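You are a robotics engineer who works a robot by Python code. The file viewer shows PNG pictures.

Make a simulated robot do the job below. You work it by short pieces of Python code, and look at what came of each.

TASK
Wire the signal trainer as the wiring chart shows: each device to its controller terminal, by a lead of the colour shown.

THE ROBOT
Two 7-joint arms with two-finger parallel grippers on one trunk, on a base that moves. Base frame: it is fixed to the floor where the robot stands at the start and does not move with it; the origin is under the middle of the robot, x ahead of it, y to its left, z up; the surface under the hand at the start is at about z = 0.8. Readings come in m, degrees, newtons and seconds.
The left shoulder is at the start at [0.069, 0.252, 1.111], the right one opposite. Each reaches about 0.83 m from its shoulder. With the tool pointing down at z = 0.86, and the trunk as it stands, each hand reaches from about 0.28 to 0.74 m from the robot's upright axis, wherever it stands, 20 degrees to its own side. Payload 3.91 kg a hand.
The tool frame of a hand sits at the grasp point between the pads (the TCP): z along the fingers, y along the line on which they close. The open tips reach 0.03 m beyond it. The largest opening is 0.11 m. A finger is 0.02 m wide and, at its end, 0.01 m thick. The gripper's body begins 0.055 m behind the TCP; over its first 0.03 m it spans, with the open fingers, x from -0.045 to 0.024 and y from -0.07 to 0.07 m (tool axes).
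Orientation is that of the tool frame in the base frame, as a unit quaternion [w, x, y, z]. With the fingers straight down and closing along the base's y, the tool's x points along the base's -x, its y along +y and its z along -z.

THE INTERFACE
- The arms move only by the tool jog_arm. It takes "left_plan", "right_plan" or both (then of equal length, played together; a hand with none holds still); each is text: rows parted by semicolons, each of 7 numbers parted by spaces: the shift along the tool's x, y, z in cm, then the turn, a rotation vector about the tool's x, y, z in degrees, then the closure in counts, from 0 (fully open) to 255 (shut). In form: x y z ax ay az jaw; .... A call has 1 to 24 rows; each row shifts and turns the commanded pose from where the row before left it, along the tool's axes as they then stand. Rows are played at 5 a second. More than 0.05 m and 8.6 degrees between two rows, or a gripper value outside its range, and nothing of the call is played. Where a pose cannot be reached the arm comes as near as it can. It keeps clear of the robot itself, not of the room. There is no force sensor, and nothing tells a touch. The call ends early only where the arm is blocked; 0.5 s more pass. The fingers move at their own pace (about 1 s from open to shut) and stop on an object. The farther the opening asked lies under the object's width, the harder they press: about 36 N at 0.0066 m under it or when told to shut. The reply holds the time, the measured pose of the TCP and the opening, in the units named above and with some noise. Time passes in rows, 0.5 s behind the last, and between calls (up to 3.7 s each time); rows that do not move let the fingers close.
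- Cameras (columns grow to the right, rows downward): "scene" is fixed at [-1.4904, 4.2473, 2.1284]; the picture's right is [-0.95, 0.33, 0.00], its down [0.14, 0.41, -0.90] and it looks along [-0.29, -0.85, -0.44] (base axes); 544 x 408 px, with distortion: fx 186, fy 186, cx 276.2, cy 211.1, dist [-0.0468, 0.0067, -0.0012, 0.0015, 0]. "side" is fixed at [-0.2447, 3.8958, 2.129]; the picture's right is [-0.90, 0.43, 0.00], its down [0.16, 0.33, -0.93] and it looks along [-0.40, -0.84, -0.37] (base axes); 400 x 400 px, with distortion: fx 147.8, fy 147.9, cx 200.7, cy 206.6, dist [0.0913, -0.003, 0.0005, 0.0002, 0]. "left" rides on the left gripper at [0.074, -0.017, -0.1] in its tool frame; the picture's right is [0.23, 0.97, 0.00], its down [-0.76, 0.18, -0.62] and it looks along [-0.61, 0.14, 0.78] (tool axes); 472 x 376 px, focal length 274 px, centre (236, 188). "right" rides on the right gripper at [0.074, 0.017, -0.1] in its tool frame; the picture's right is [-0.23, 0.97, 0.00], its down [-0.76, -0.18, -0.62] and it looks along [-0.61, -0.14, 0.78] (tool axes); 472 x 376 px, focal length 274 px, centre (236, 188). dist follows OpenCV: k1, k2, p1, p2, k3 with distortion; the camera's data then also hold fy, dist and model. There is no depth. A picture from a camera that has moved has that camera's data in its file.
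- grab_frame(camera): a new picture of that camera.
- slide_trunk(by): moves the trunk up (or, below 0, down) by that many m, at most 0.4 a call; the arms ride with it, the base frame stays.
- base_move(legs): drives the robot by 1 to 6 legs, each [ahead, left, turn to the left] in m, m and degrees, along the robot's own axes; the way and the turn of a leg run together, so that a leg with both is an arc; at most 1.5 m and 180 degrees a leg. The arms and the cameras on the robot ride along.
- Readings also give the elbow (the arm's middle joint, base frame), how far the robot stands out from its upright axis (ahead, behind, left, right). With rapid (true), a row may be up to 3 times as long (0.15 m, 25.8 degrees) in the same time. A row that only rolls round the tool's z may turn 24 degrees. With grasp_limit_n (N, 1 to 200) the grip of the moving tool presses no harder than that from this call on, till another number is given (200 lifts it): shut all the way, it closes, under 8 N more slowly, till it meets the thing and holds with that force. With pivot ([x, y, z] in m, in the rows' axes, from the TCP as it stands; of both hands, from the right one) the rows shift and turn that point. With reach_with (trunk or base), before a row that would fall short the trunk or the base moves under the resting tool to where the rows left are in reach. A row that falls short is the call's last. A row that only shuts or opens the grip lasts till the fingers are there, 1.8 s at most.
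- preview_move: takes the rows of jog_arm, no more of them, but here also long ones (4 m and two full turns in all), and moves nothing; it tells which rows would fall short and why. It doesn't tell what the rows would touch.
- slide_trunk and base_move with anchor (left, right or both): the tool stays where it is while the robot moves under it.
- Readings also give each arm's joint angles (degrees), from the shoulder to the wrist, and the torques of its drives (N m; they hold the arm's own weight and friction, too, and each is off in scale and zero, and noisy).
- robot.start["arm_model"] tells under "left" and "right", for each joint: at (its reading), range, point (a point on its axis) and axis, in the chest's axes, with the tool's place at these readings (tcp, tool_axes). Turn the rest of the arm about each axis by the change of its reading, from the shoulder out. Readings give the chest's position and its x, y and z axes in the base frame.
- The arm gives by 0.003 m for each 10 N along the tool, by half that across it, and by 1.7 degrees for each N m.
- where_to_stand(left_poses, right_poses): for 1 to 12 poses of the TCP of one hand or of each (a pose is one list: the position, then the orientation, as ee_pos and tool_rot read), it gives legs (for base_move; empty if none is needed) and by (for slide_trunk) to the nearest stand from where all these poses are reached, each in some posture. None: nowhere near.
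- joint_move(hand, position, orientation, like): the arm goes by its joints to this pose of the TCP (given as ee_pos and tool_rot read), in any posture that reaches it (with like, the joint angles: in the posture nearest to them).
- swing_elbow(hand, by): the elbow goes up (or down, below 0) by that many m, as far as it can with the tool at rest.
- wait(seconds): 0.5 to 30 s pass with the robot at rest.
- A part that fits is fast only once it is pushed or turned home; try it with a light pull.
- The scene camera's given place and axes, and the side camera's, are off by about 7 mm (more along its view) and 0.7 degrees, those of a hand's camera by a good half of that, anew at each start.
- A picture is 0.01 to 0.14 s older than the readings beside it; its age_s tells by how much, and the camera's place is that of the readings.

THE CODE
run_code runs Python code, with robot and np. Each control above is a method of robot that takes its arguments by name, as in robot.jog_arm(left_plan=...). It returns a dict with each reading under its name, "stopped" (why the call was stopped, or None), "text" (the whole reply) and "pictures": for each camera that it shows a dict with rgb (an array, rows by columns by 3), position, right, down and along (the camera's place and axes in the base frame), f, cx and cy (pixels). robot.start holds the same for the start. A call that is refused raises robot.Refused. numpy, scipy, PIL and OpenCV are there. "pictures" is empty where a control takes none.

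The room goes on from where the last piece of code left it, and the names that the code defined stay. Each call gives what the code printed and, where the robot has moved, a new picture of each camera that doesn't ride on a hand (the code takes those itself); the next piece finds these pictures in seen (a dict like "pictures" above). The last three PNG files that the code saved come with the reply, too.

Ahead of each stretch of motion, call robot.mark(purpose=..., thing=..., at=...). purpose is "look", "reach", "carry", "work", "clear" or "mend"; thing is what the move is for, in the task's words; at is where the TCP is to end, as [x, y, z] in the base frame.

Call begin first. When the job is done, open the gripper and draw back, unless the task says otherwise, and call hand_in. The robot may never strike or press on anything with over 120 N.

Request:
begin()

```text
The code runs in /workdir/runs/start0.
t: 0.0
left_ee_pos: [0.4301, -0.0403, 1.1368]
left_tool_rot: [0.0, -0.001, 1.0, 0.001]
left_opening: 0.1099
left_joint angles: [144.0, 5.5, -82.6, 85.1, -65.6, 101.0, -96.2]
left_joint torques: [21.06, 3.02, 5.66, -3.03, 0.2, -0.03, -0.19]
left_elbow: [0.3694, 0.2526, 1.254]
right_ee_pos: [0.3953, -0.4137, 1.0942]
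right_tool_rot: [0.0, 0.0, 1.0, 0.0]
right_opening: 0.1098
right_joint angles: [20.8, 115.4, 23.1, 113.2, 118.4, -92.0, 30.7]
right_joint torques: [8.17, 11.19, 6.8, -4.23, -0.02, 0.03, 0.01]
right_elbow: [0.1178, -0.5484, 1.2591]
trunk travel left (down, up): [-0.375, 0.139]
robot x, y, heading: [-0.0009, -0.0053, 0.3]
stands out: [0.477, 0.3, 0.32, 0.627]
chest position: [0.052, 0.0007, 1.1204]
chest axes: [[0.8749, 0.0, -0.4843], [0.0, 1.0, 0.0], [0.4843, 0.0, 0.8749]]
at 0 s; pictures: scene, side
```

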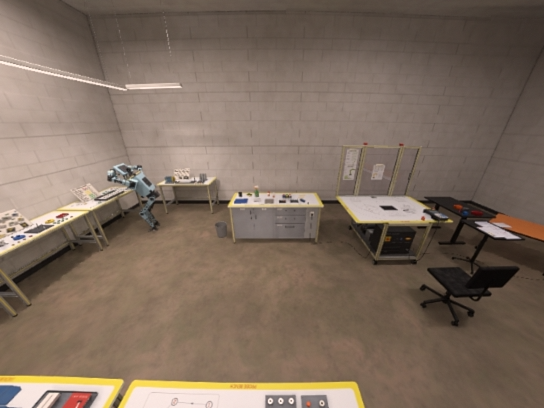

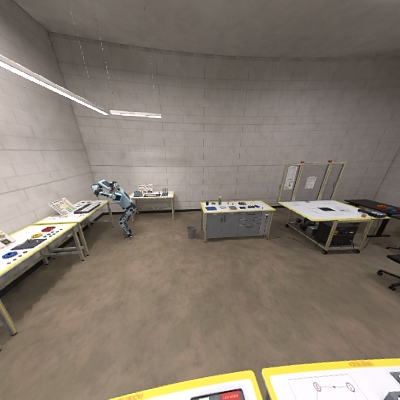

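```python
from PIL import Image
import cv2, json
print(robot.start.keys())
print(robot.start['text'])
def save(p,name,s=2):
    im=Image.fromarray(np.array(p['rgb']).astype(np.uint8))
    im=im.resize((im.width*s,im.height*s),Image.LANCZOS); im.save(name)
L=robot.grab_frame(camera='left'); R=robot.grab_frame(camera='right')
print(L.keys()); print({k:v for k,v in L['pictures']['left'].items() if k!='rgb'})
print({k:v for k,v in R['pictures']['right'].items() if k!='rgb'})
save(L['pictures']['left'],'l.png');save(R['pictures']['right'],'r.png')
im=Image.fromarray(robot.start['pictures']['scene']['rgb']).crop((40,140,200,260)).resize((1280,960),Image.LANCZOS); im.save('s.png')
print(robot.start['arm_model'])
```

```text
dict_keys(['stopped', 'text', 't', 'left_ee_pos', 'left_tool_rot', 'left_opening', 'left_joint angles', 'left_joint torques', 'left_elbow', 'right_ee_pos', 'right_tool_rot', 'right_opening', 'right_joint angles', 'right_joint torques', 'right_elbow', 'trunk travel left (down, up)', 'robot x, y, heading', 'stands out', 'chest position', 'chest axes', 'pictures', 'arm_model'])
t: 0.0
left_ee_pos: [0.4301, -0.0403, 1.1368]
left_tool_rot: [0.0, -0.001, 1.0, 0.001]
left_opening: 0.1099
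left_joint angles: [144.0, 5.5, -82.6, 85.1, -65.6, 101.0, -96.2]
left_joint torques: [21.06, 3.02, 5.66, -3.03, 0.2, -0.03, -0.19]
left_elbow: [0.3694, 0.2526, 1.254]
right_ee_pos: [0.3953, -0.4137, 1.0942]
right_tool_rot: [0.0, 0.0, 1.0, 0.0]
right_opening: 0.1098
right_joint angles: [20.8, 115.4, 23.1, 113.2, 118.4, -92.0, 30.7]
right_joint torques: [8.17, 11.19, 6.8, -4.23, -0.02, 0.03, 0.01]
right_elbow: [0.1178, -0.5484, 1.2591]
trunk travel left (down, up): [-0.375, 0.139]
robot x, y, heading: [-0.0009, -0.0053, 0.3]
stands out: [0.477, 0.3, 0.32, 0.627]
chest position: [0.052, 0.0007, 1.1204]
chest axes: [[0.8749, 0.0, -0.4843], [0.0, 1.0, 0.0], [0.4843, 0.0, 0.8749]]
dict_keys(['stopped', 'text', 'taken', 'pictures'])
{'position': array([ 0.3576, -0.057 ,  1.2367]), 'right': array([-0.2291,  0.9734, -0.0014]), 'down': array([0.7598, 0.1797, 0.6249]), 'along': array([ 0.6085,  0.1421, -0.7807]), 'f': 274.5, 'cx': 236.0, 'cy': 188.0, 'age_s': 0.107}
{'position': array([ 0.3196, -0.3961,  1.1934]), 'right': array([0.2265, 0.974 , 0.0016]), 'down': array([ 0.7622, -0.1783,  0.6223]), 'along': array([ 0.6065, -0.1398, -0.7827]), 'f': 274.5, 'cx': 236.0, 'cy': 188.0, 'age_s': 0.105}
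{'left': {'at': [143.98, 5.45, -82.6, 85.12, -65.57, 101.03, -96.21], 'range': [[-66.0, 170.0], [-23.0, 147.0], [-147.0, 147.0], [2.0, 144.0], [-164.0, 164.0], [-115.0, 115.0], [-172.0, 172.0]], 'point': [[0.02, 0.182, 0.0], [0.02, 0.252, 0.0], [0.0785, 0.2615, 0.0804], [0.2134, 0.254, 0.2725], [0.2311, 0.1635, 0.3178], [0.2314, -0.0403, 0.3637], [0.258, -0.0403, 0.3156]], 'axis': [[0.0, -1.0, 0.0], [-0.8088, 0.0, 0.5881], [-0.5854, -0.095, -0.8051], [0.8092, -0.1281, -0.5733], [-0.0013, 0.9755, -0.2198], [0.8696, 0.1096, 0.4815], [-0.4844, 0.0004, 0.8748]], 'slides': [False, False, False, False, False, False, False], 'tcp': [0.3234, -0.0404, 0.1975], 'tool_axes': [[-0.8748, -0.0015, -0.4844], [-0.0011, 1.0, -0.0011], [0.4844, -0.0004, -0.8748]]}, 'right': {'at': [20.8, 115.35, 23.09, 113.18, 118.44, -92.01, 30.69], 'range': [[-66.0, 170.0], [-23.0, 147.0], [-147.0, 147.0], [2.0, 144.0], [-164.0, 164.0], [-115.0, 115.0], [-172.0, 172.0]], 'point': [[0.02, -0.182, 0.0], [0.02, -0.252, 0.0], [0.0048, -0.3422, 0.04], [-0.0086, -0.5477, 0.1529], [0.0681, -0.5205, 0.2157], [0.2216, -0.414, 0.3092], [0.2483, -0.414, 0.2611]], 'axis': [[0.0, -1.0, 0.0], [-0.9348, 0.0, -0.3551], [-0.1521, -0.9037, 0.4003], [-0.6618, 0.3939, 0.6379], [0.7347, 0.5101, 0.4473], [0.4464, -0.8599, 0.2475], [0.4848, 0.0, -0.8746]], 'slides': [False, False, False, False, False, False, False], 'tcp': [0.3137, -0.414, 0.143], 'tool_axes': [[-0.8746, -0.0001, -0.4848], [-0.0001, 1.0, -0.0001], [0.4848, 0.0, -0.8746]]}}
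at 0 s; pictures: l.png, r.png, s.png
```

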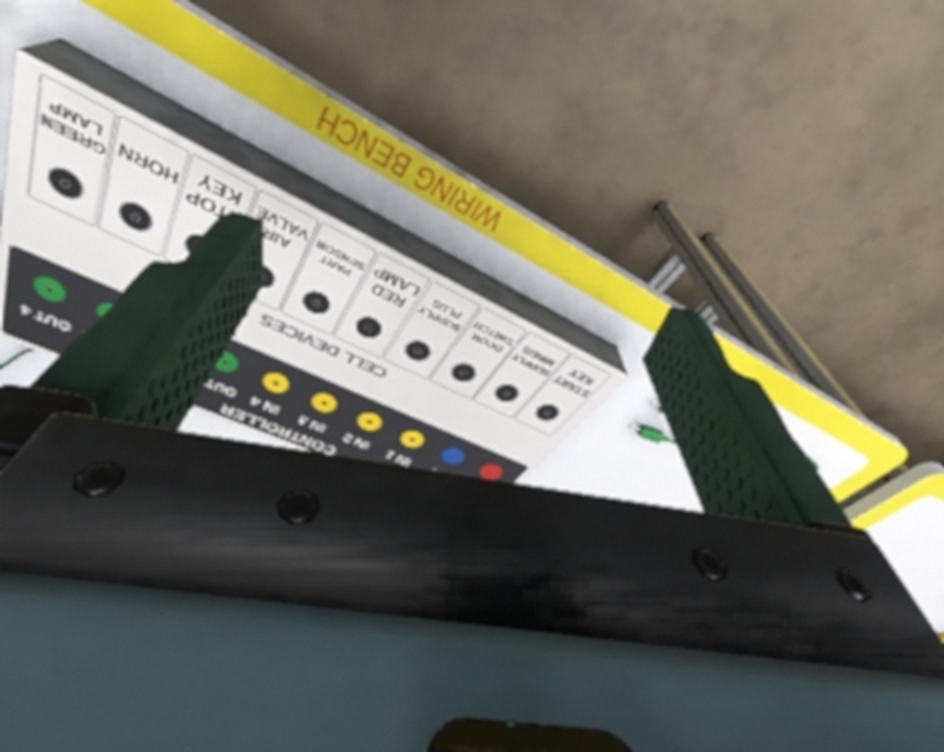

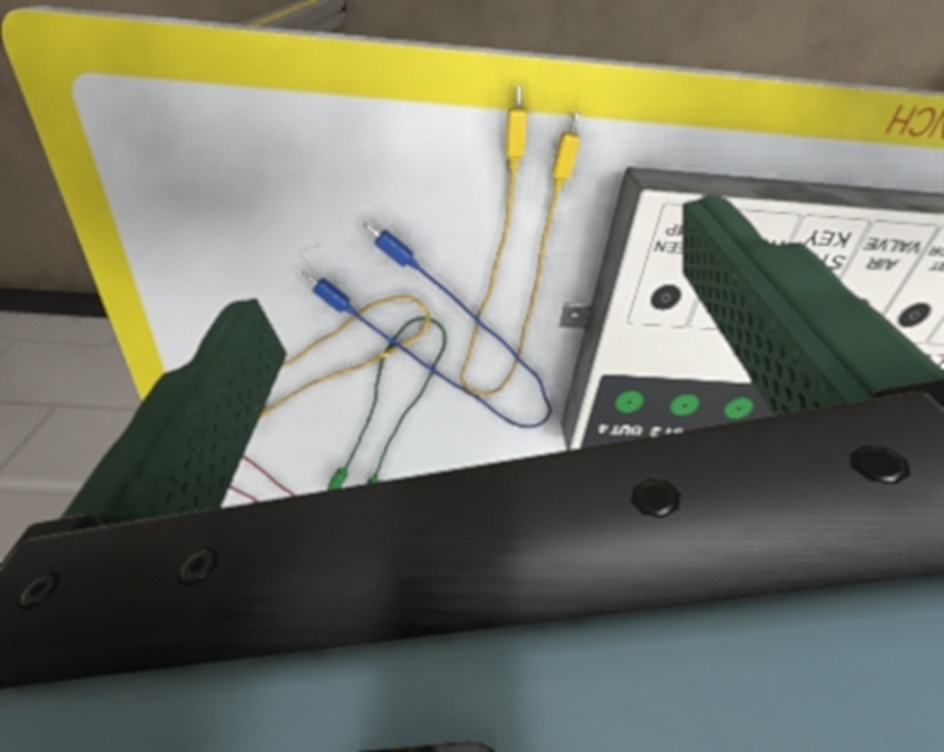

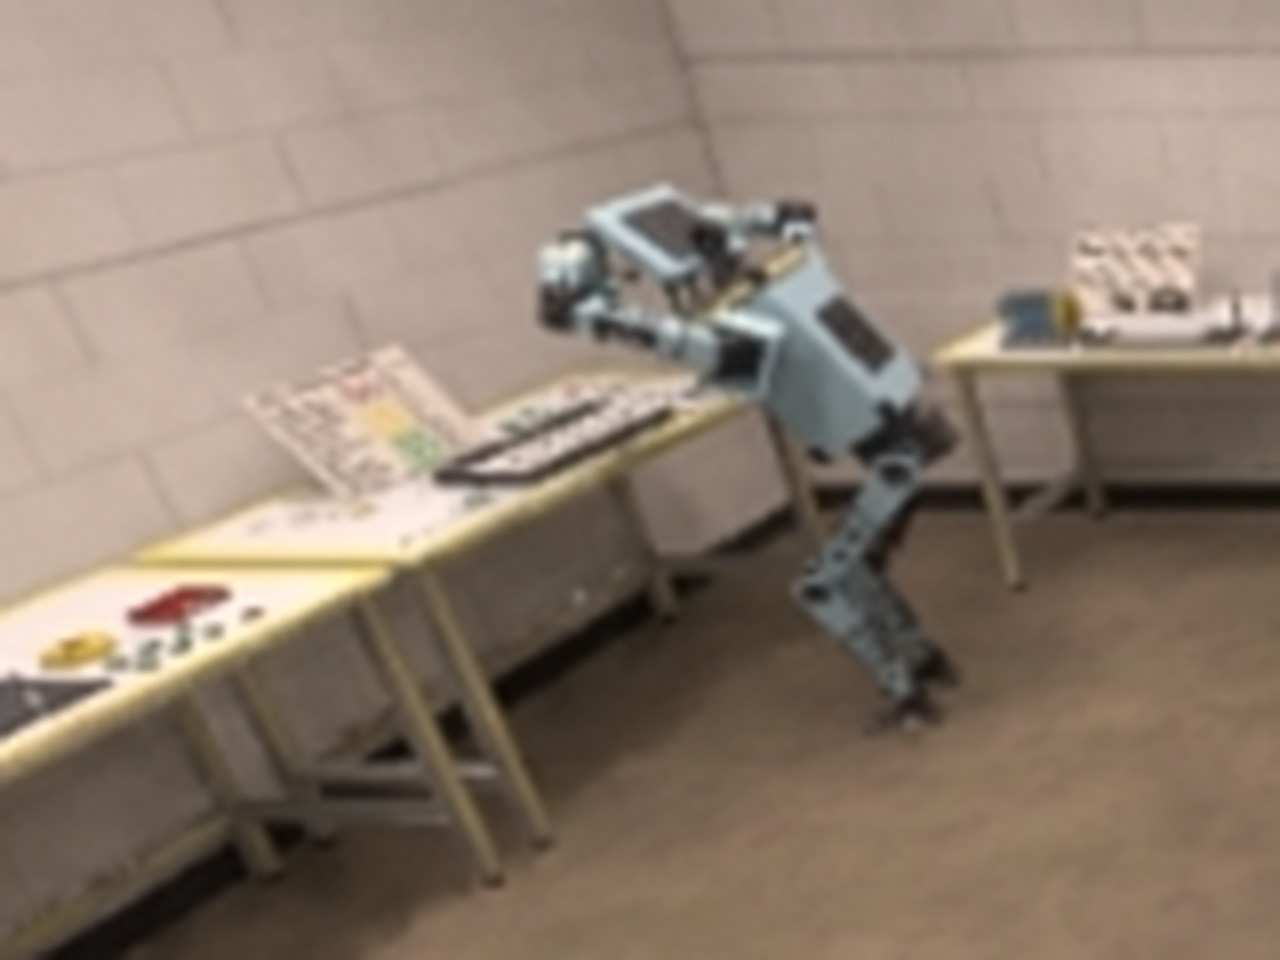

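```python
from scipy.spatial.transform import Rotation as Rot
from PIL import ImageDraw
def cam(p):
    return np.array(p['position']),np.array([p['right'],p['down'],p['along']])
def proj(p,X):
    c,M=cam(p); q=(np.asarray(X)-c)@M.T
    x=q[...,0]/q[...,2]; y=q[...,1]/q[...,2]
    if 'dist' in p:
        k1,k2,p1,p2,k3=p['dist']; r2=x*x+y*y; s=1+k1*r2+k2*r2**2+k3*r2**3
        x,y=x*s+2*p1*x*y+p2*(r2+2*x*x), y*s+p1*(r2+2*y*y)+2*p2*x*y
    u=x*p['f']+p['cx']; v=y*p.get('fy',p['f'])+p['cy']
    u=np.where(q[...,2]>0,u,-1e4)
    return np.stack([u,v],-1)
def ray(p,uv):
    c,M=cam(p)
    if 'dist' in p:
        K=np.array([[p['f'],0,p['cx']],[0,p.get('fy',p['f']),p['cy']],[0,0,1]])
        x,y=cv2.undistortPoints(np.array([[uv]],float),K,np.array(p['dist'],float))[0,0]
    else: x,y=(uv[0]-p['cx'])/p['f'],(uv[1]-p['cy'])/p['f']
    d=M.T@np.array([x,y,1.]); return c,d/np.linalg.norm(d)
def onz(p,uv,z):
    c,d=ray(p,uv); return c+d*(z-c[2])/d[2]
def tri(obs):
    A=np.zeros((3,3));b=np.zeros(3)
    for p,uv in obs:
        c,d=ray(p,uv); P=np.eye(3)-np.outer(d,d); A+=P;b+=P@c
    X=np.linalg.solve(A,b); return X,[np.round(proj(p,X)-uv,1) for p,uv in obs]
def top(p,z,xr,yr,res=0.001,grid=0.05,name=None):
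    xs=np.arange(xr[1],xr[0],-res); ys=np.arange(yr[1],yr[0],-res)
    X,Y=np.meshgrid(xs,ys,indexing='ij'); uv=proj(p,np.stack([X,Y,np.full_like(X,z)],-1)).astype(np.float32)
    im=Image.fromarray(cv2.remap(np.array(p['rgb']),uv[...,0],uv[...,1],cv2.INTER_CUBIC))
    d=ImageDraw.Draw(im)
    if grid:
        for x in np.arange(np.ceil(xr[0]/grid)*grid,xr[1],grid):
            r=(xr[1]-x)/res; d.line([(0,r),(12,r)],fill=(255,0,255)); d.text((14,r-5),'%.2f'%x,fill=(255,0,255))
            for y in np.arange(np.ceil(yr[0]/grid)*grid,yr[1],grid):
                c=(yr[1]-y)/res; d.line([(c-3,r),(c+3,r)],fill=(255,0,255)); d.line([(c,r-3),(c,r+3)],fill=(255,0,255))
        for y in np.arange(np.ceil(yr[0]/grid)*grid,yr[1],grid):
            c=(yr[1]-y)/res; d.text((c-12,2),'%.2f'%y,fill=(255,0,255))
    if name: im.save(name)
    return im
L0=L['pictures']['left'];R0=R['pictures']['right']
top(L0,0.8,(0.2,0.9),(-0.6,0.7),name='l.png');top(R0,0.8,(0.2,0.9),(-0.9,0.1),name='r.png')
S=robot.start['pictures']; print({k:v for k,v in S['side'].items() if k!='rgb'})
im=Image.fromarray(S['side']['rgb']).crop((30,170,150,250)).resize((1200,800),Image.LANCZOS); im.save('s.png')
```

```text
{'position': array([-0.2447,  3.8958,  2.129 ]), 'right': array([-0.9017,  0.4324,  0.    ]), 'down': array([ 0.1588,  0.3312, -0.9301]), 'along': array([-0.4022, -0.8387, -0.3673]), 'f': 147.8, 'cx': 200.7, 'cy': 206.6, 'fy': 147.9, 'dist': array([ 0.0913, -0.003 ,  0.0005,  0.0002,  0.    ]), 'model': 'radial', 'age_s': 0.098}
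at 0 s; pictures: l.png, r.png, s.png
```

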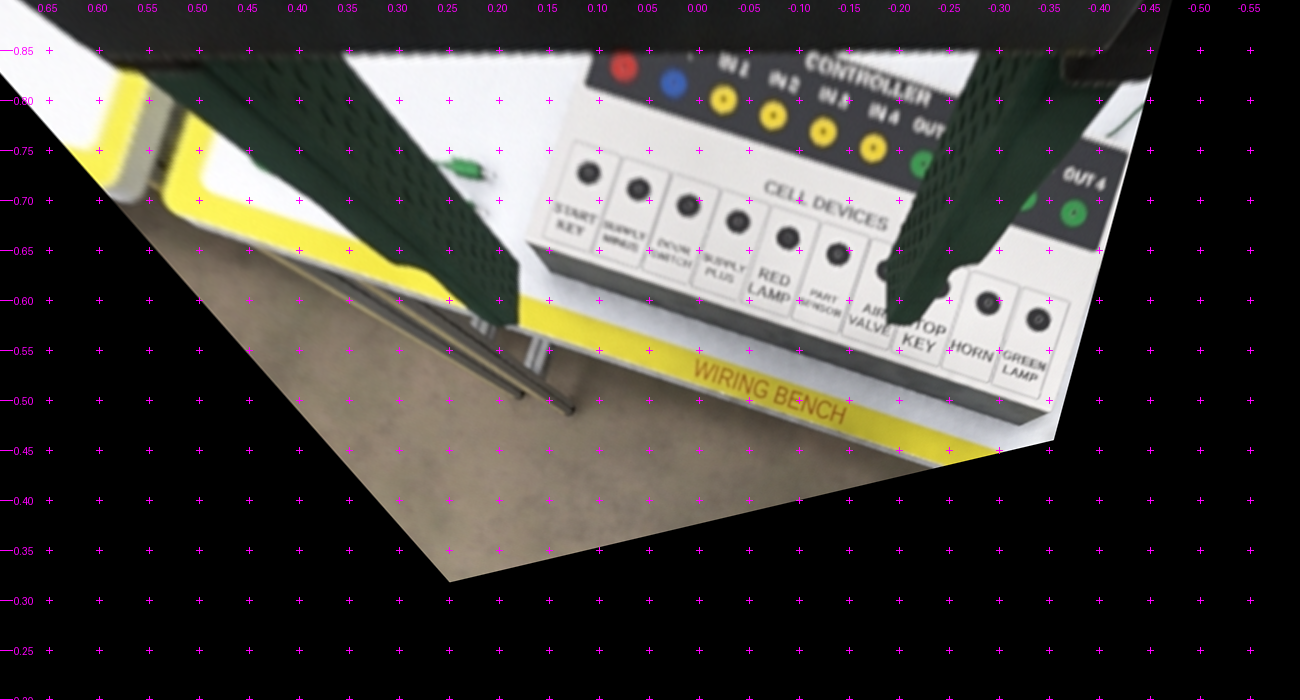

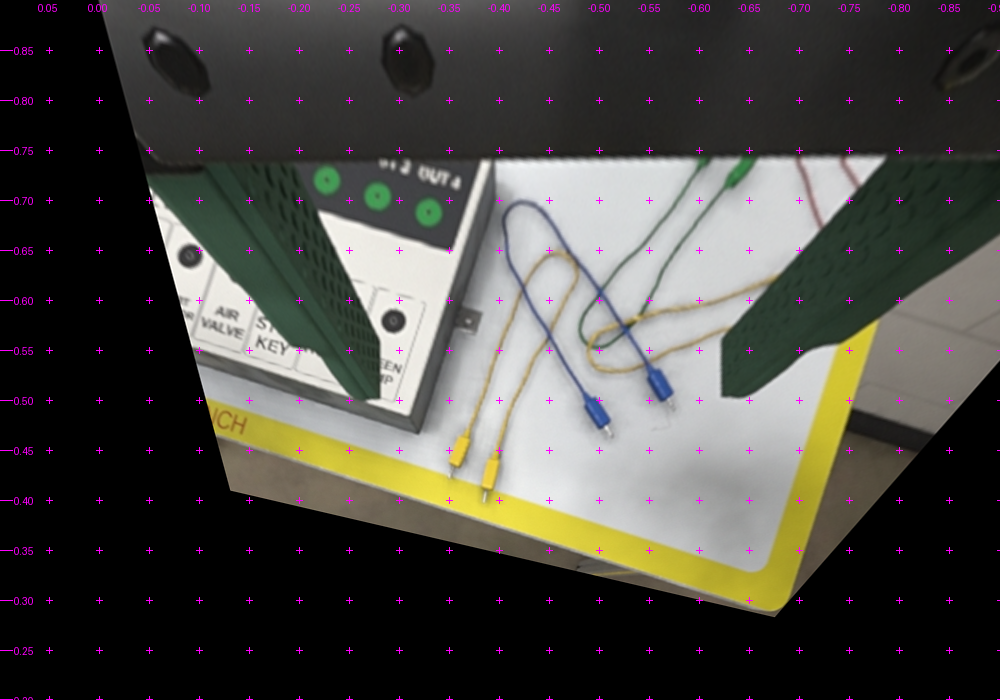

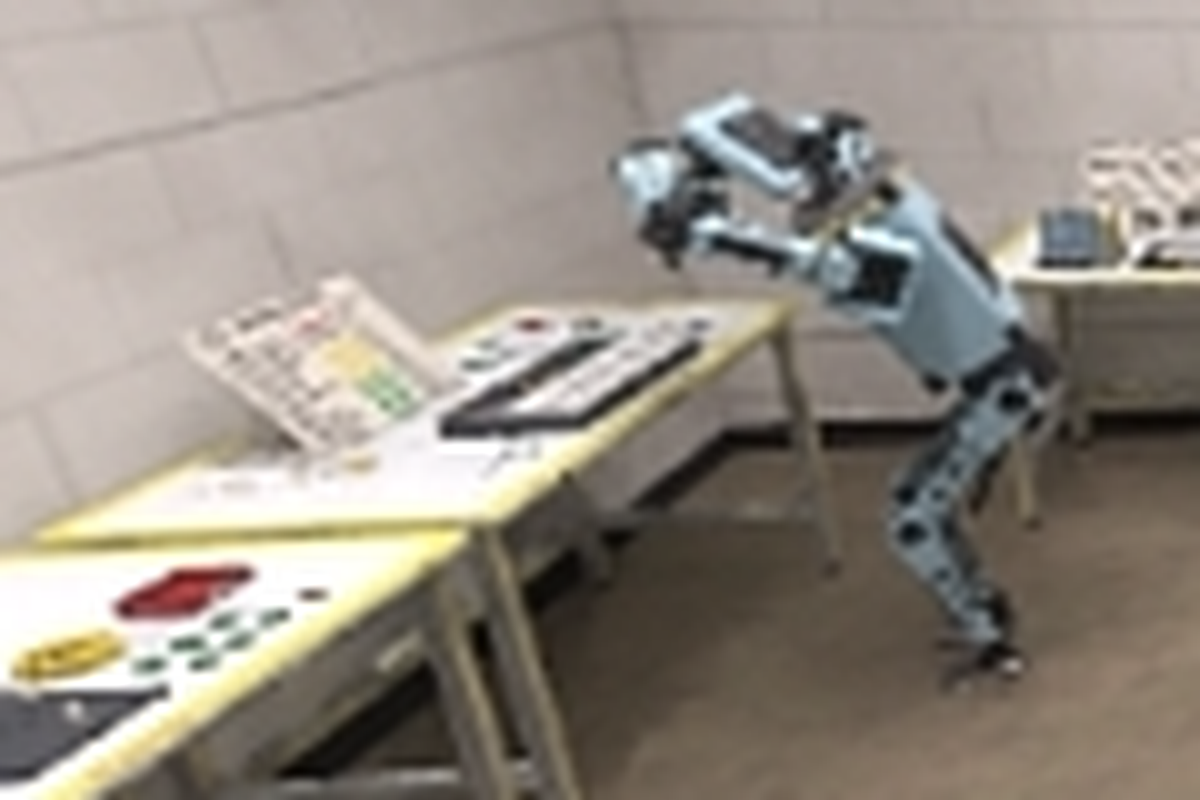

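```python
np.set_printoptions(precision=4,suppress=True,linewidth=160)
sc=S['scene'];sd=S['side']
a=[(243,400),(398,343),(490,445),(335,500),(140,555),(420,560),(440,480)]
b=[(180,335),(345,272),(470,385),(315,458),(40,538),(495,520),(443,432)]
for p,q in zip(a,b):
    u=np.array(p)/8+[40,140]-0.5; v=np.array(q)/10+[30,170]-0.5
    print(tri([(sc,u),(sd,v)]),onz(sc,u,0.8),onz(sd,v,0.8))
# panel height from both hand cameras
for u,v in [((65,183),(665,297)),((49,289),(629,402)),((18,52),(640,190))]:
    print(tri([(L0,np.array(u)/2),(R0,np.array(v)/2)]))
```

```text
(array([ 1.1862, -0.0337,  1.0454]), [array([-0.1, -0.3]), array([0.1, 0.3])]) [ 1.7779 -0.9775  0.8   ] [ 1.518  -0.9481  0.8   ]
(array([ 1.0537, -0.4414,  1.0459]), [array([0. , 0.1]), array([ 0. , -0.1])]) [ 1.6348 -1.5129  0.8   ] [ 1.347  -1.4204  0.8   ]
(array([ 0.8931, -0.343 ,  0.7785]), [array([-0. , -0.1]), array([0. , 0.1])]) [ 0.8522 -0.2632  0.8   ] [ 0.8763 -0.2817  0.8   ]
(array([1.0377, 0.0719, 0.8019]), [array([0. , 0.1]), array([ 0. , -0.1])]) [1.0446 0.0594 0.8   ] [1.0379 0.0726 0.8   ]
(array([1.3559, 0.2267, 0.7734]), [array([0. , 0.1]), array([ 0. , -0.1])]) [1.3017 0.3026 0.8   ] [1.3235 0.3014 0.8   ]
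(array([0.7098, 0.4436, 0.7578]), [array([0. , 0.2]), array([ 0. , -0.2])]) [0.6462 0.5516 0.8   ] [0.6787 0.5585 0.8   ]
(array([ 0.8794, -0.0517,  0.7813]), [array([0. , 0.3]), array([-0. , -0.2])]) [ 0.854  -0.0082  0.8   ] [0.8606 0.0179 0.8   ]
(array([ 0.5526, -0.3055,  0.8475]), [array([ 0.7, -2.5]), array([0. , 2.6])])
(array([ 0.6478, -0.3365,  0.8483]), [array([ 0.7, -1.7]), array([0. , 1.8])])
(array([ 0.4724, -0.3191,  0.8426]), [array([ 0.4, -4.3]), array([0., 4.])])
at 0 s; pictures: none, as the robot has not moved
```

```python
dv=[(547,411),(506,392),(463,371),(417,350),(368,326),(316,301),None,None,(135,216),(65,183)]
P=np.array([onz(L0,np.array(u)/2-0.25,0.845) for u in dv if u]); print(P, np.linalg.norm(np.diff(P,axis=0),axis=1))
d=P[0]-P[-1]; print(np.degrees(np.arctan2(-d[0],d[1])))
e=[onz(R0,np.array(u)/2,0.8) for u in [(100,14),(900,90)]]; d=e[1]-e[0]; print(e,np.degrees(np.arctan2(-d[0],d[1])))
state=dict(robot.start)
def q2R(q): return Rot.from_quat([q[1],q[2],q[3],q[0]])
def R2q(R): q=R.as_quat(); return [float(q[3]),float(q[0]),float(q[1]),float(q[2])]
def upd(r):
    for k,v in r.items():
        if k not in('pictures',): state[k]=v
    if r.get('stopped'): print('STOPPED',r['stopped'])
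    return r
def pose(h): return np.array(state[h+'_ee_pos'],float),q2R(state[h+'_tool_rot'])
import inspect
print([m for m in dir(robot) if not m.startswith('_')])
r=robot.preview_move(left_plan='-10 0 5 0 -30 0 0'); print(r)
```

```text
[[ 0.6878  0.0938  0.845 ]
 [ 0.6738  0.049   0.845 ]
 [ 0.6587  0.0045  0.845 ]
 [ 0.6451 -0.0401  0.845 ]
 [ 0.6298 -0.0849  0.845 ]
 [ 0.615  -0.1294  0.845 ]
 [ 0.5721 -0.2641  0.845 ]
 [ 0.5577 -0.3092  0.845 ]] [0.0469 0.0471 0.0466 0.0474 0.0469 0.1413 0.0474]
-17.89423488488509
[array([ 0.3033, -0.6209,  0.8   ]), array([ 0.4569, -0.1426,  0.8   ])] -17.8139542406095
['Refused', 'start']
{'stopped': None, 'text': 'every row is in reach', 'every row is in reach': '', 'pictures': {}}
at 0 s; pictures: scene, side
```

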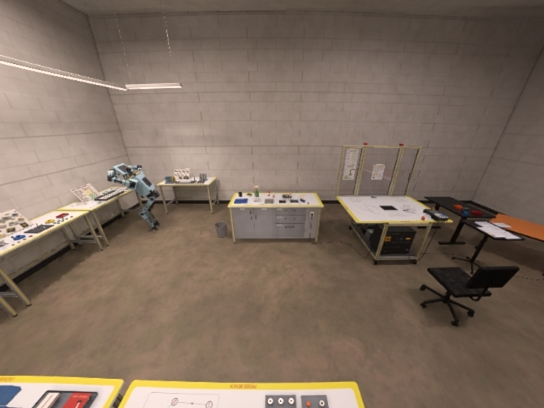

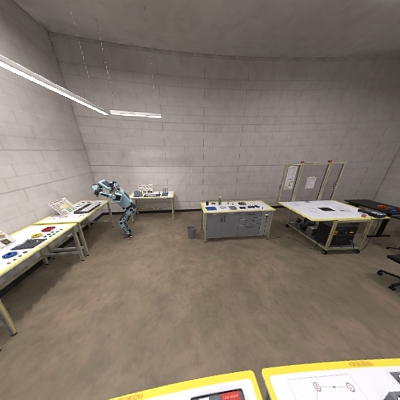

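```python
TH=-17.9; RB=Rot.from_euler('z',TH,degrees=True)   # bench frame -> base frame
toB=lambda p: RB.inv().apply(p); toW=lambda p: RB.apply(p)
def picB(p):
    q=dict(p)
    for k in('position','right','down','along'): q[k]=toB(np.array(p[k]))
    return q
def poseB(h):
    p,R=pose(h); return toB(p),RB.inv()*R
def baseB():
    x,y,h=state['robot x, y, heading']; p=toB([x,y,0]); return np.array([p[0],p[1],h-TH])
def leg_to(u,w,hd):
    b=baseB(); d=Rot.from_euler('z',-b[2],degrees=True).apply([u-b[0],w-b[1],0])[:2]; t=np.radians(hd-b[2])
    if abs(t)>1e-4:
        V=np.array([[np.sin(t)/t,-(1-np.cos(t))/t],[(1-np.cos(t))/t,np.sin(t)/t]]); d=np.linalg.solve(V,d)
    return [float(d[0]),float(d[1]),float(np.degrees(t))]
pics={}
def grab(h,name=None):
    p=picB(robot.grab_frame(camera=h)['pictures'][h]); p['tool']=poseB(h); p['hand']=h
    if name: pics[name]=p
    return p
def mark(purpose,thing,pB): robot.mark(purpose=purpose,thing=thing,at=[float(v) for v in toW(np.array(pB,float))])
pics['L0']=picB(L0);pics['R0']=picB(R0)
def show():
    for h in('left','right'):
        p,R=poseB(h); print(h,p,'z',R.as_matrix()[:,2],'x',R.as_matrix()[:,0],'open',state[h+'_opening'],state[h+'_joint angles'])
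    print('base',baseB(),'chest',toB(state['chest position']),state['trunk travel left (down, up)'],'t',state['t'])
mark('look','wiring chart',[0.54,0.05,1.137])
r=upd(robot.base_move(legs=[leg_to(0.11,0.089,0)])); print(r['text']); show()
a=grab('left','L1');b=grab('right','R1')
top(a,0.8,(0.45,1.1),(-0.6,0.8),name='l.png');top(b,0.8,(0.45,1.1),(-0.7,0.4),name='r.png')
```

```text
t: 1.8
left_ee_pos: [0.5286, -0.1176, 1.1366]
left_tool_rot: [0.0, 0.158, 0.988, 0.0]
left_opening: 0.1099
left_joint angles: [144.0, 5.5, -82.6, 85.1, -65.6, 101.0, -96.2]
left_joint torques: [20.94, 3.24, 5.53, -2.97, 0.21, -0.03, -0.21]
left_elbow: [0.5646, 0.182, 1.2568]
right_ee_pos: [0.3801, -0.461, 1.0933]
right_tool_rot: [0.0, 0.158, 0.987, 0.0]
right_opening: 0.1098
right_joint angles: [20.8, 115.3, 23.1, 113.2, 118.4, -92.0, 30.7]
right_joint torques: [7.84, 11.84, 6.76, -4.1, -0.01, -0.02, -0.02]
right_elbow: [0.0739, -0.5022, 1.2566]
trunk travel left (down, up): [-0.375, 0.139]
robot x, y, heading: [0.1317, 0.0572, -18.4]
stands out: [0.478, 0.299, 0.32, 0.626]
chest position: [0.1838, 0.0399, 1.1211]
chest axes: [[0.8308, -0.273, -0.4849], [0.312, 0.9501, -0.0003], [0.4608, -0.1511, 0.8745]]
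left [0.5392 0.0506 1.1366] z [ 0.  0. -1.] x [-1.      0.0047  0.    ] open 0.1099 [144.0, 5.5, -82.6, 85.1, -65.6, 101.0, -96.2]
right [ 0.5034 -0.3219  1.0933] z [ 0.  0. -1.] x [-1.      0.0051  0.    ] open 0.1098 [20.8, 115.3, 23.1, 113.2, 118.4, -92.0, 30.7]
base [ 0.1077  0.0949 -0.5   ] chest [0.1626 0.0945 1.1211] [-0.375, 0.139] t 1.8
at 2 s; pictures: scene, side, l.png, r.png
```

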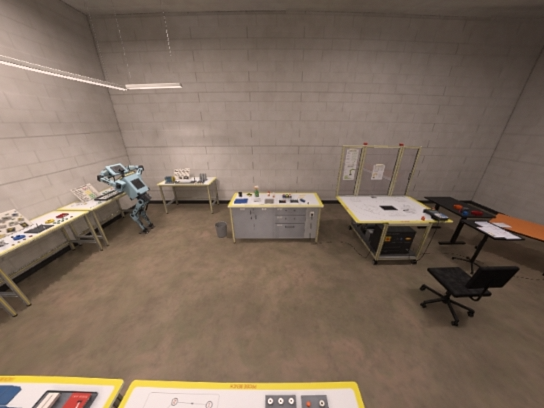

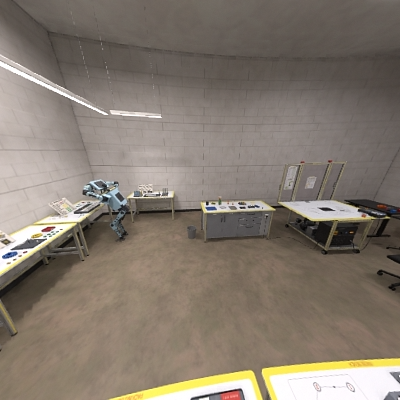

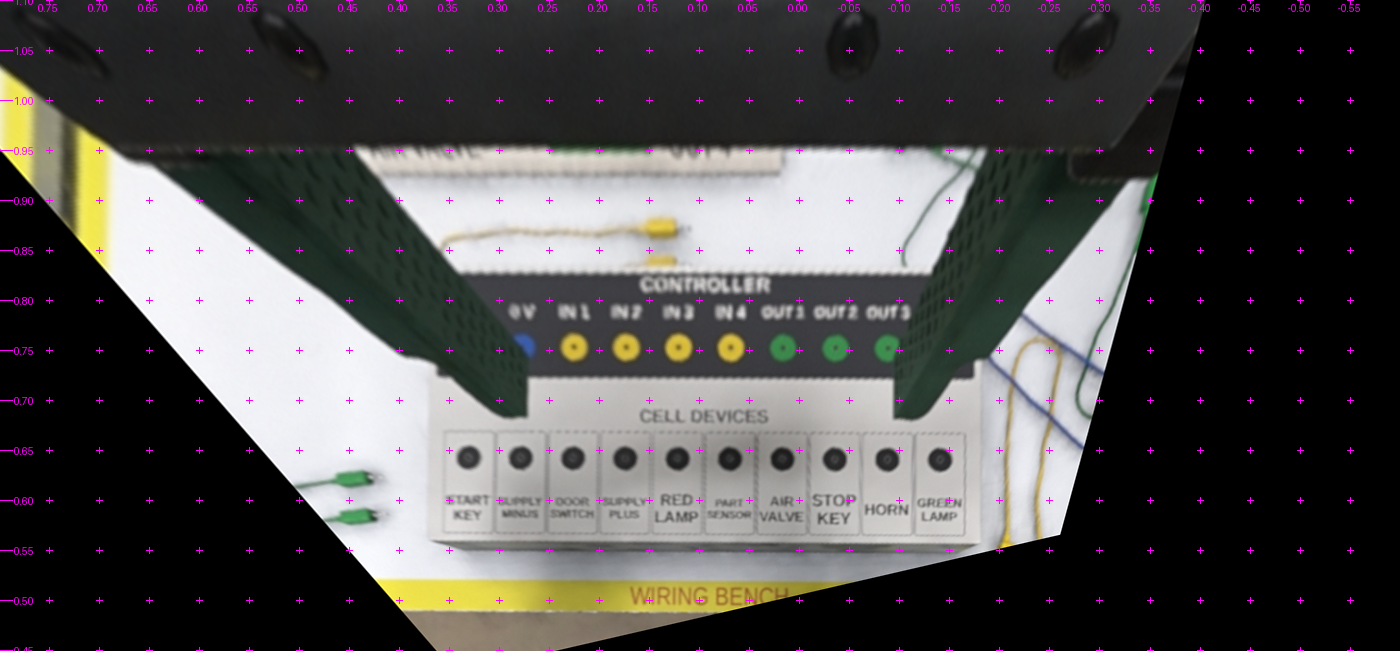

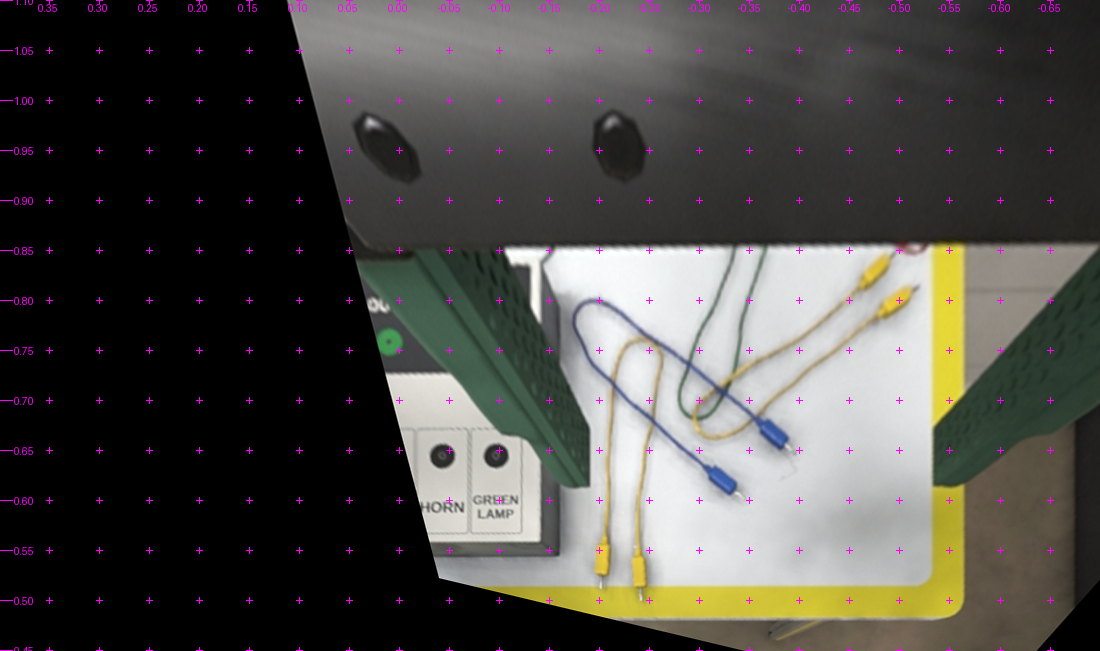

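```python
from scipy.spatial.transform import Slerp
RD=Rot.from_matrix(np.diag([-1.,1,-1]))
def RT(yaw,pitch,roll=0): return Rot.from_euler('z',yaw,degrees=True)*Rot.from_euler('y',-pitch,degrees=True)*RD*Rot.from_euler('z',roll,degrees=True)
jaw={'left':0,'right':0}
def ease(n):
    t=np.arange(1,n+1)/n
    return 0.5*t+0.5*(0.5-0.5*np.cos(np.pi*t))
def seg(p0,R0,p1,R1,n=None,step=0.035,astep=6.3,lin=False):
    p1=np.array(p1,float); rv=(R0.inv()*R1).as_rotvec()
    if n is None: n=int(max(1,np.ceil(np.linalg.norm(p1-p0)/step),np.ceil(np.degrees(np.linalg.norm(rv))/astep)))
    ts=np.arange(1,n+1)/n if lin else ease(n)
    return [(p0+(p1-p0)*t,R0*Rot.from_rotvec(rv*t)) for t in ts]
def rows(p,R,path,jaws):
    out=[]
    if np.isscalar(jaws): jaws=[jaws]*len(path)
    for (p1,R1),j in zip(path,jaws):
        d=R.inv().apply(p1-p)*100; rv=np.degrees((R.inv()*R1).as_rotvec())
        out.append('%.3f %.3f %.3f %.3f %.3f %.3f %d'%(*d,*rv,round(j))); p,R=p1,R1
    return out
pl,Rl=poseB('left'); pr,Rr=poseB('right')
A=seg(pl,Rl,[0.70,0.24,1.13],RT(0,42),n=9); Bp=seg(pr,Rr,[0.60,-0.31,1.12],RT(0,20),n=9)
lp='; '.join(rows(pl,Rl,A,0)); rp='; '.join(rows(pr,Rr,Bp,0))
pv=robot.preview_move(left_plan=lp,right_plan=rp)['text']; print(pv)
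if pv.startswith('every'):
    mark('look','wiring chart',[0.70,0.24,1.13])
    r=upd(robot.jog_arm(left_plan=lp,right_plan=rp)); print(r['pictures'].keys()); show()
    a=grab('left','L2');b=grab('right','R2')
    Image.fromarray(a['rgb']).rotate(180).resize((1416,1128),Image.LANCZOS).save('l.png');top(b,0.8,(0.45,1.3),(-0.7,0.4),name='r.png')
    top(a,0.8,(0.45,1.3),(-0.3,0.9),name='s.png')
```

```text
every row is in reach
dict_keys([])
left [0.7005 0.2415 1.1288] z [ 0.666  -0.0015 -0.746 ] x [-0.746   0.0008 -0.666 ] open 0.1099 [142.4, 36.4, -91.9, 105.0, -107.8, 81.7, -109.6]
right [ 0.5982 -0.3093  1.1193] z [ 0.3429  0.0006 -0.9394] x [-0.9394 -0.0024 -0.3429] open 0.1098 [12.5, 121.1, 29.4, 106.7, 111.3, -72.9, 30.3]
base [ 0.1081  0.0951 -0.5   ] chest [0.1609 0.0944 1.1216] [-0.375, 0.139] t 4.1
at 4 s; pictures: scene, side, l.png, r.png, s.png
```

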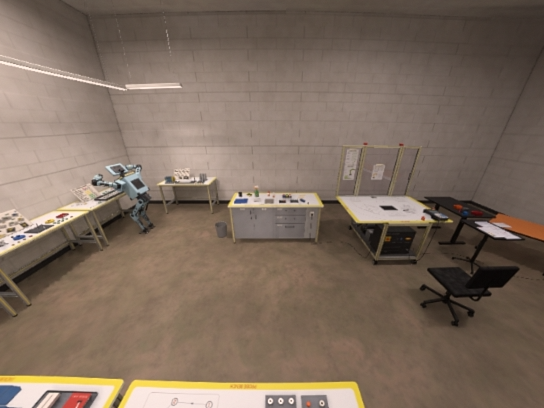

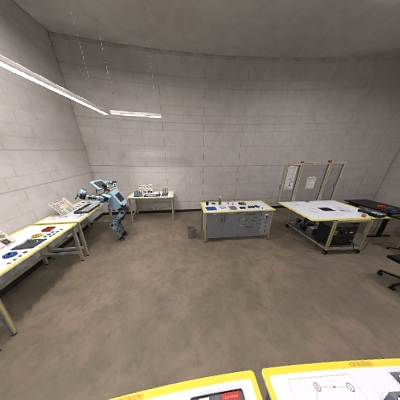

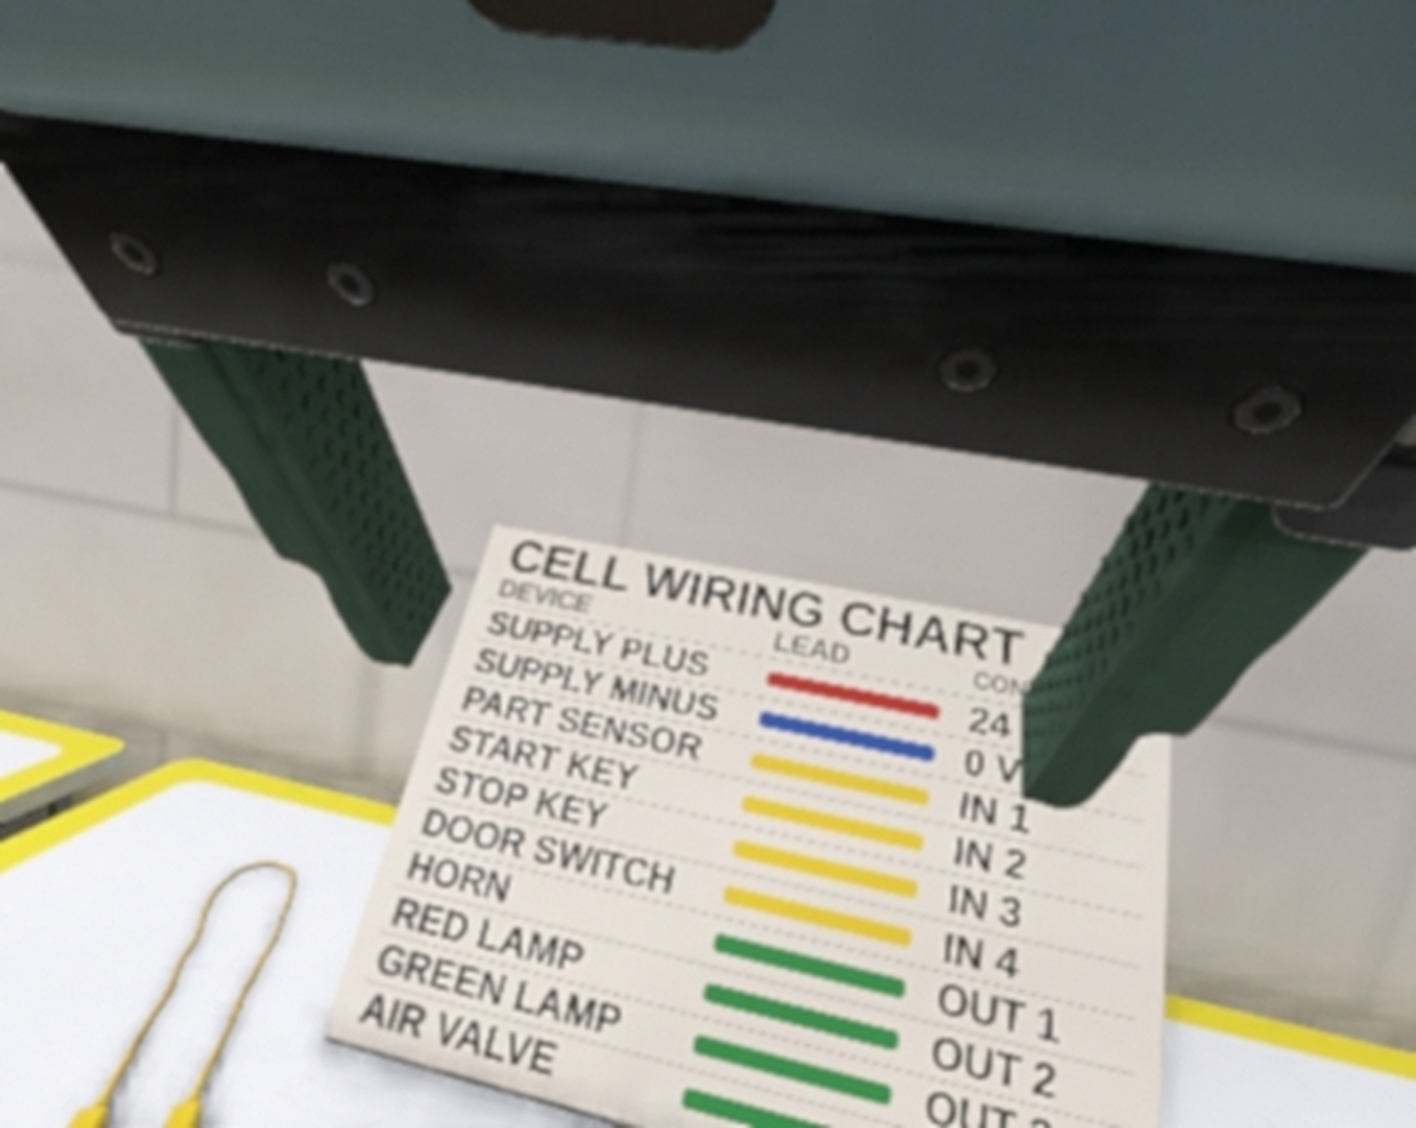

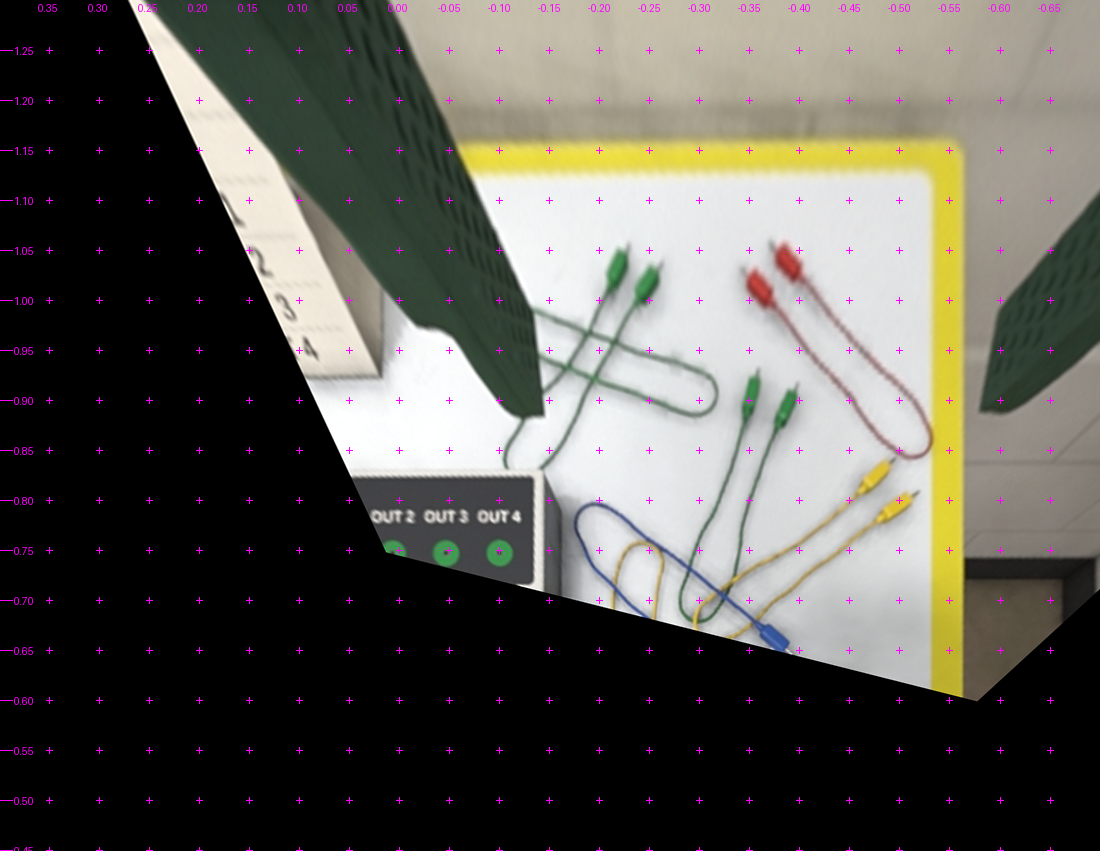

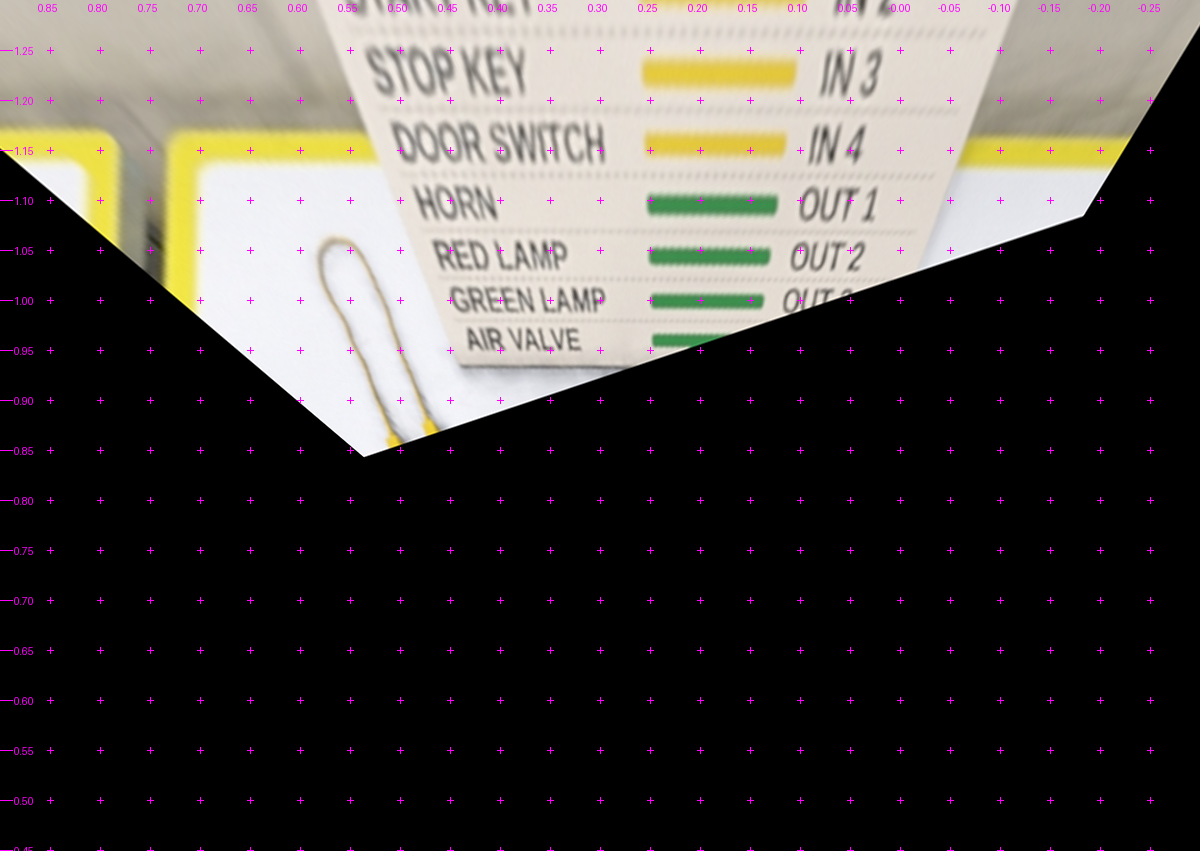

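```python
def grabN(h,n=6,name=None):
    ps=[robot.grab_frame(camera=h)['pictures'][h] for i in range(n)]
    p=dict(ps[0]); p['rgb']=np.clip(np.mean([q['rgb'].astype(float) for q in ps],0)+0.5,0,255).astype(np.uint8)
    for k in('position','right','down','along'): p[k]=np.mean([q[k] for q in ps],0)
    p['sd']=np.std([q['position'] for q in ps],0); p['imsd']=np.std([q['rgb'].astype(float) for q in ps],0).mean()
    p=picB(p); p['tool']=poseB(h); p['hand']=h
    if name: pics[name]=p
    return p
a=grabN('left',6,'L2'); b=grabN('right',6,'R2'); print(a['sd'],a['imsd'],b['sd'],b['imsd'])
print(robot.grab_frame(camera='left')['text'])
for k in ['L1','L2','R1','R2']:
    p=pics[k]; t,Rt=p['tool']; c,M=cam(p); print(k,Rt.inv().apply(c-t),Rt.inv().apply(M).round(4).tolist())
def crop(p,box,s,name=None,marks=None):
    x0,y0,x1,y1=[int(round(v)) for v in box]
    im=Image.fromarray(p['rgb']).crop((x0,y0,x1,y1)).resize(((x1-x0)*s,(y1-y0)*s),Image.BICUBIC); d=ImageDraw.Draw(im)
    for x in range((x0//10+1)*10,x1,10): d.line([((x-x0+.5)*s,0),((x-x0+.5)*s,6)],fill=(255,0,255)); d.text(((x-x0+.5)*s-8,8),str(x),fill=(255,0,255))
    for y in range((y0//10+1)*10,y1,10): d.line([(0,(y-y0+.5)*s),(6,(y-y0+.5)*s)],fill=(255,0,255)); d.text((8,(y-y0+.5)*s-5),str(y),fill=(255,0,255))
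    if marks is not None:
        for m in marks:
            u=(m[0]-x0+.5)*s;v=(m[1]-y0+.5)*s; d.ellipse([u-2,v-2,u+2,v+2],fill=(255,0,255))
    if name: im.save(name)
    return im
Image.fromarray(b['rgb']).resize((1416,1128),Image.BICUBIC).save('r.png')
top(pics['R1'],0.807,(0.48,0.70),(-0.42,-0.15),res=0.00025,grid=0.02,name='l.png')
top(pics['L1'],0.845,(0.5,0.82),(-0.2,0.4),res=0.0005,grid=0.05,name='s.png')
```

```text
[0. 0. 0.] 7.755541371688437 [0. 0. 0.] 2.424234927413937
taken
L1 [ 0.0726 -0.0148 -0.0995] [[0.2289, 0.9735, 0.0002], [-0.7622, 0.1793, -0.622], [-0.6055, 0.1422, 0.783]]
L2 [ 0.0731 -0.017  -0.1009] [[0.2276, 0.9738, -0.0012], [-0.76, 0.1769, -0.6253], [-0.6087, 0.1433, 0.7804]]
R1 [ 0.0736  0.0176 -0.102 ] [[-0.2267, 0.974, 0.0013], [-0.7613, -0.1764, -0.6239], [-0.6074, -0.1424, 0.7816]]
R2 [ 0.0732  0.0172 -0.1016] [[-0.2267, 0.9739, -0.0012], [-0.7604, -0.1777, -0.6247], [-0.6087, -0.1407, 0.7809]]
at 4 s; pictures: r.png, l.png, s.png
```

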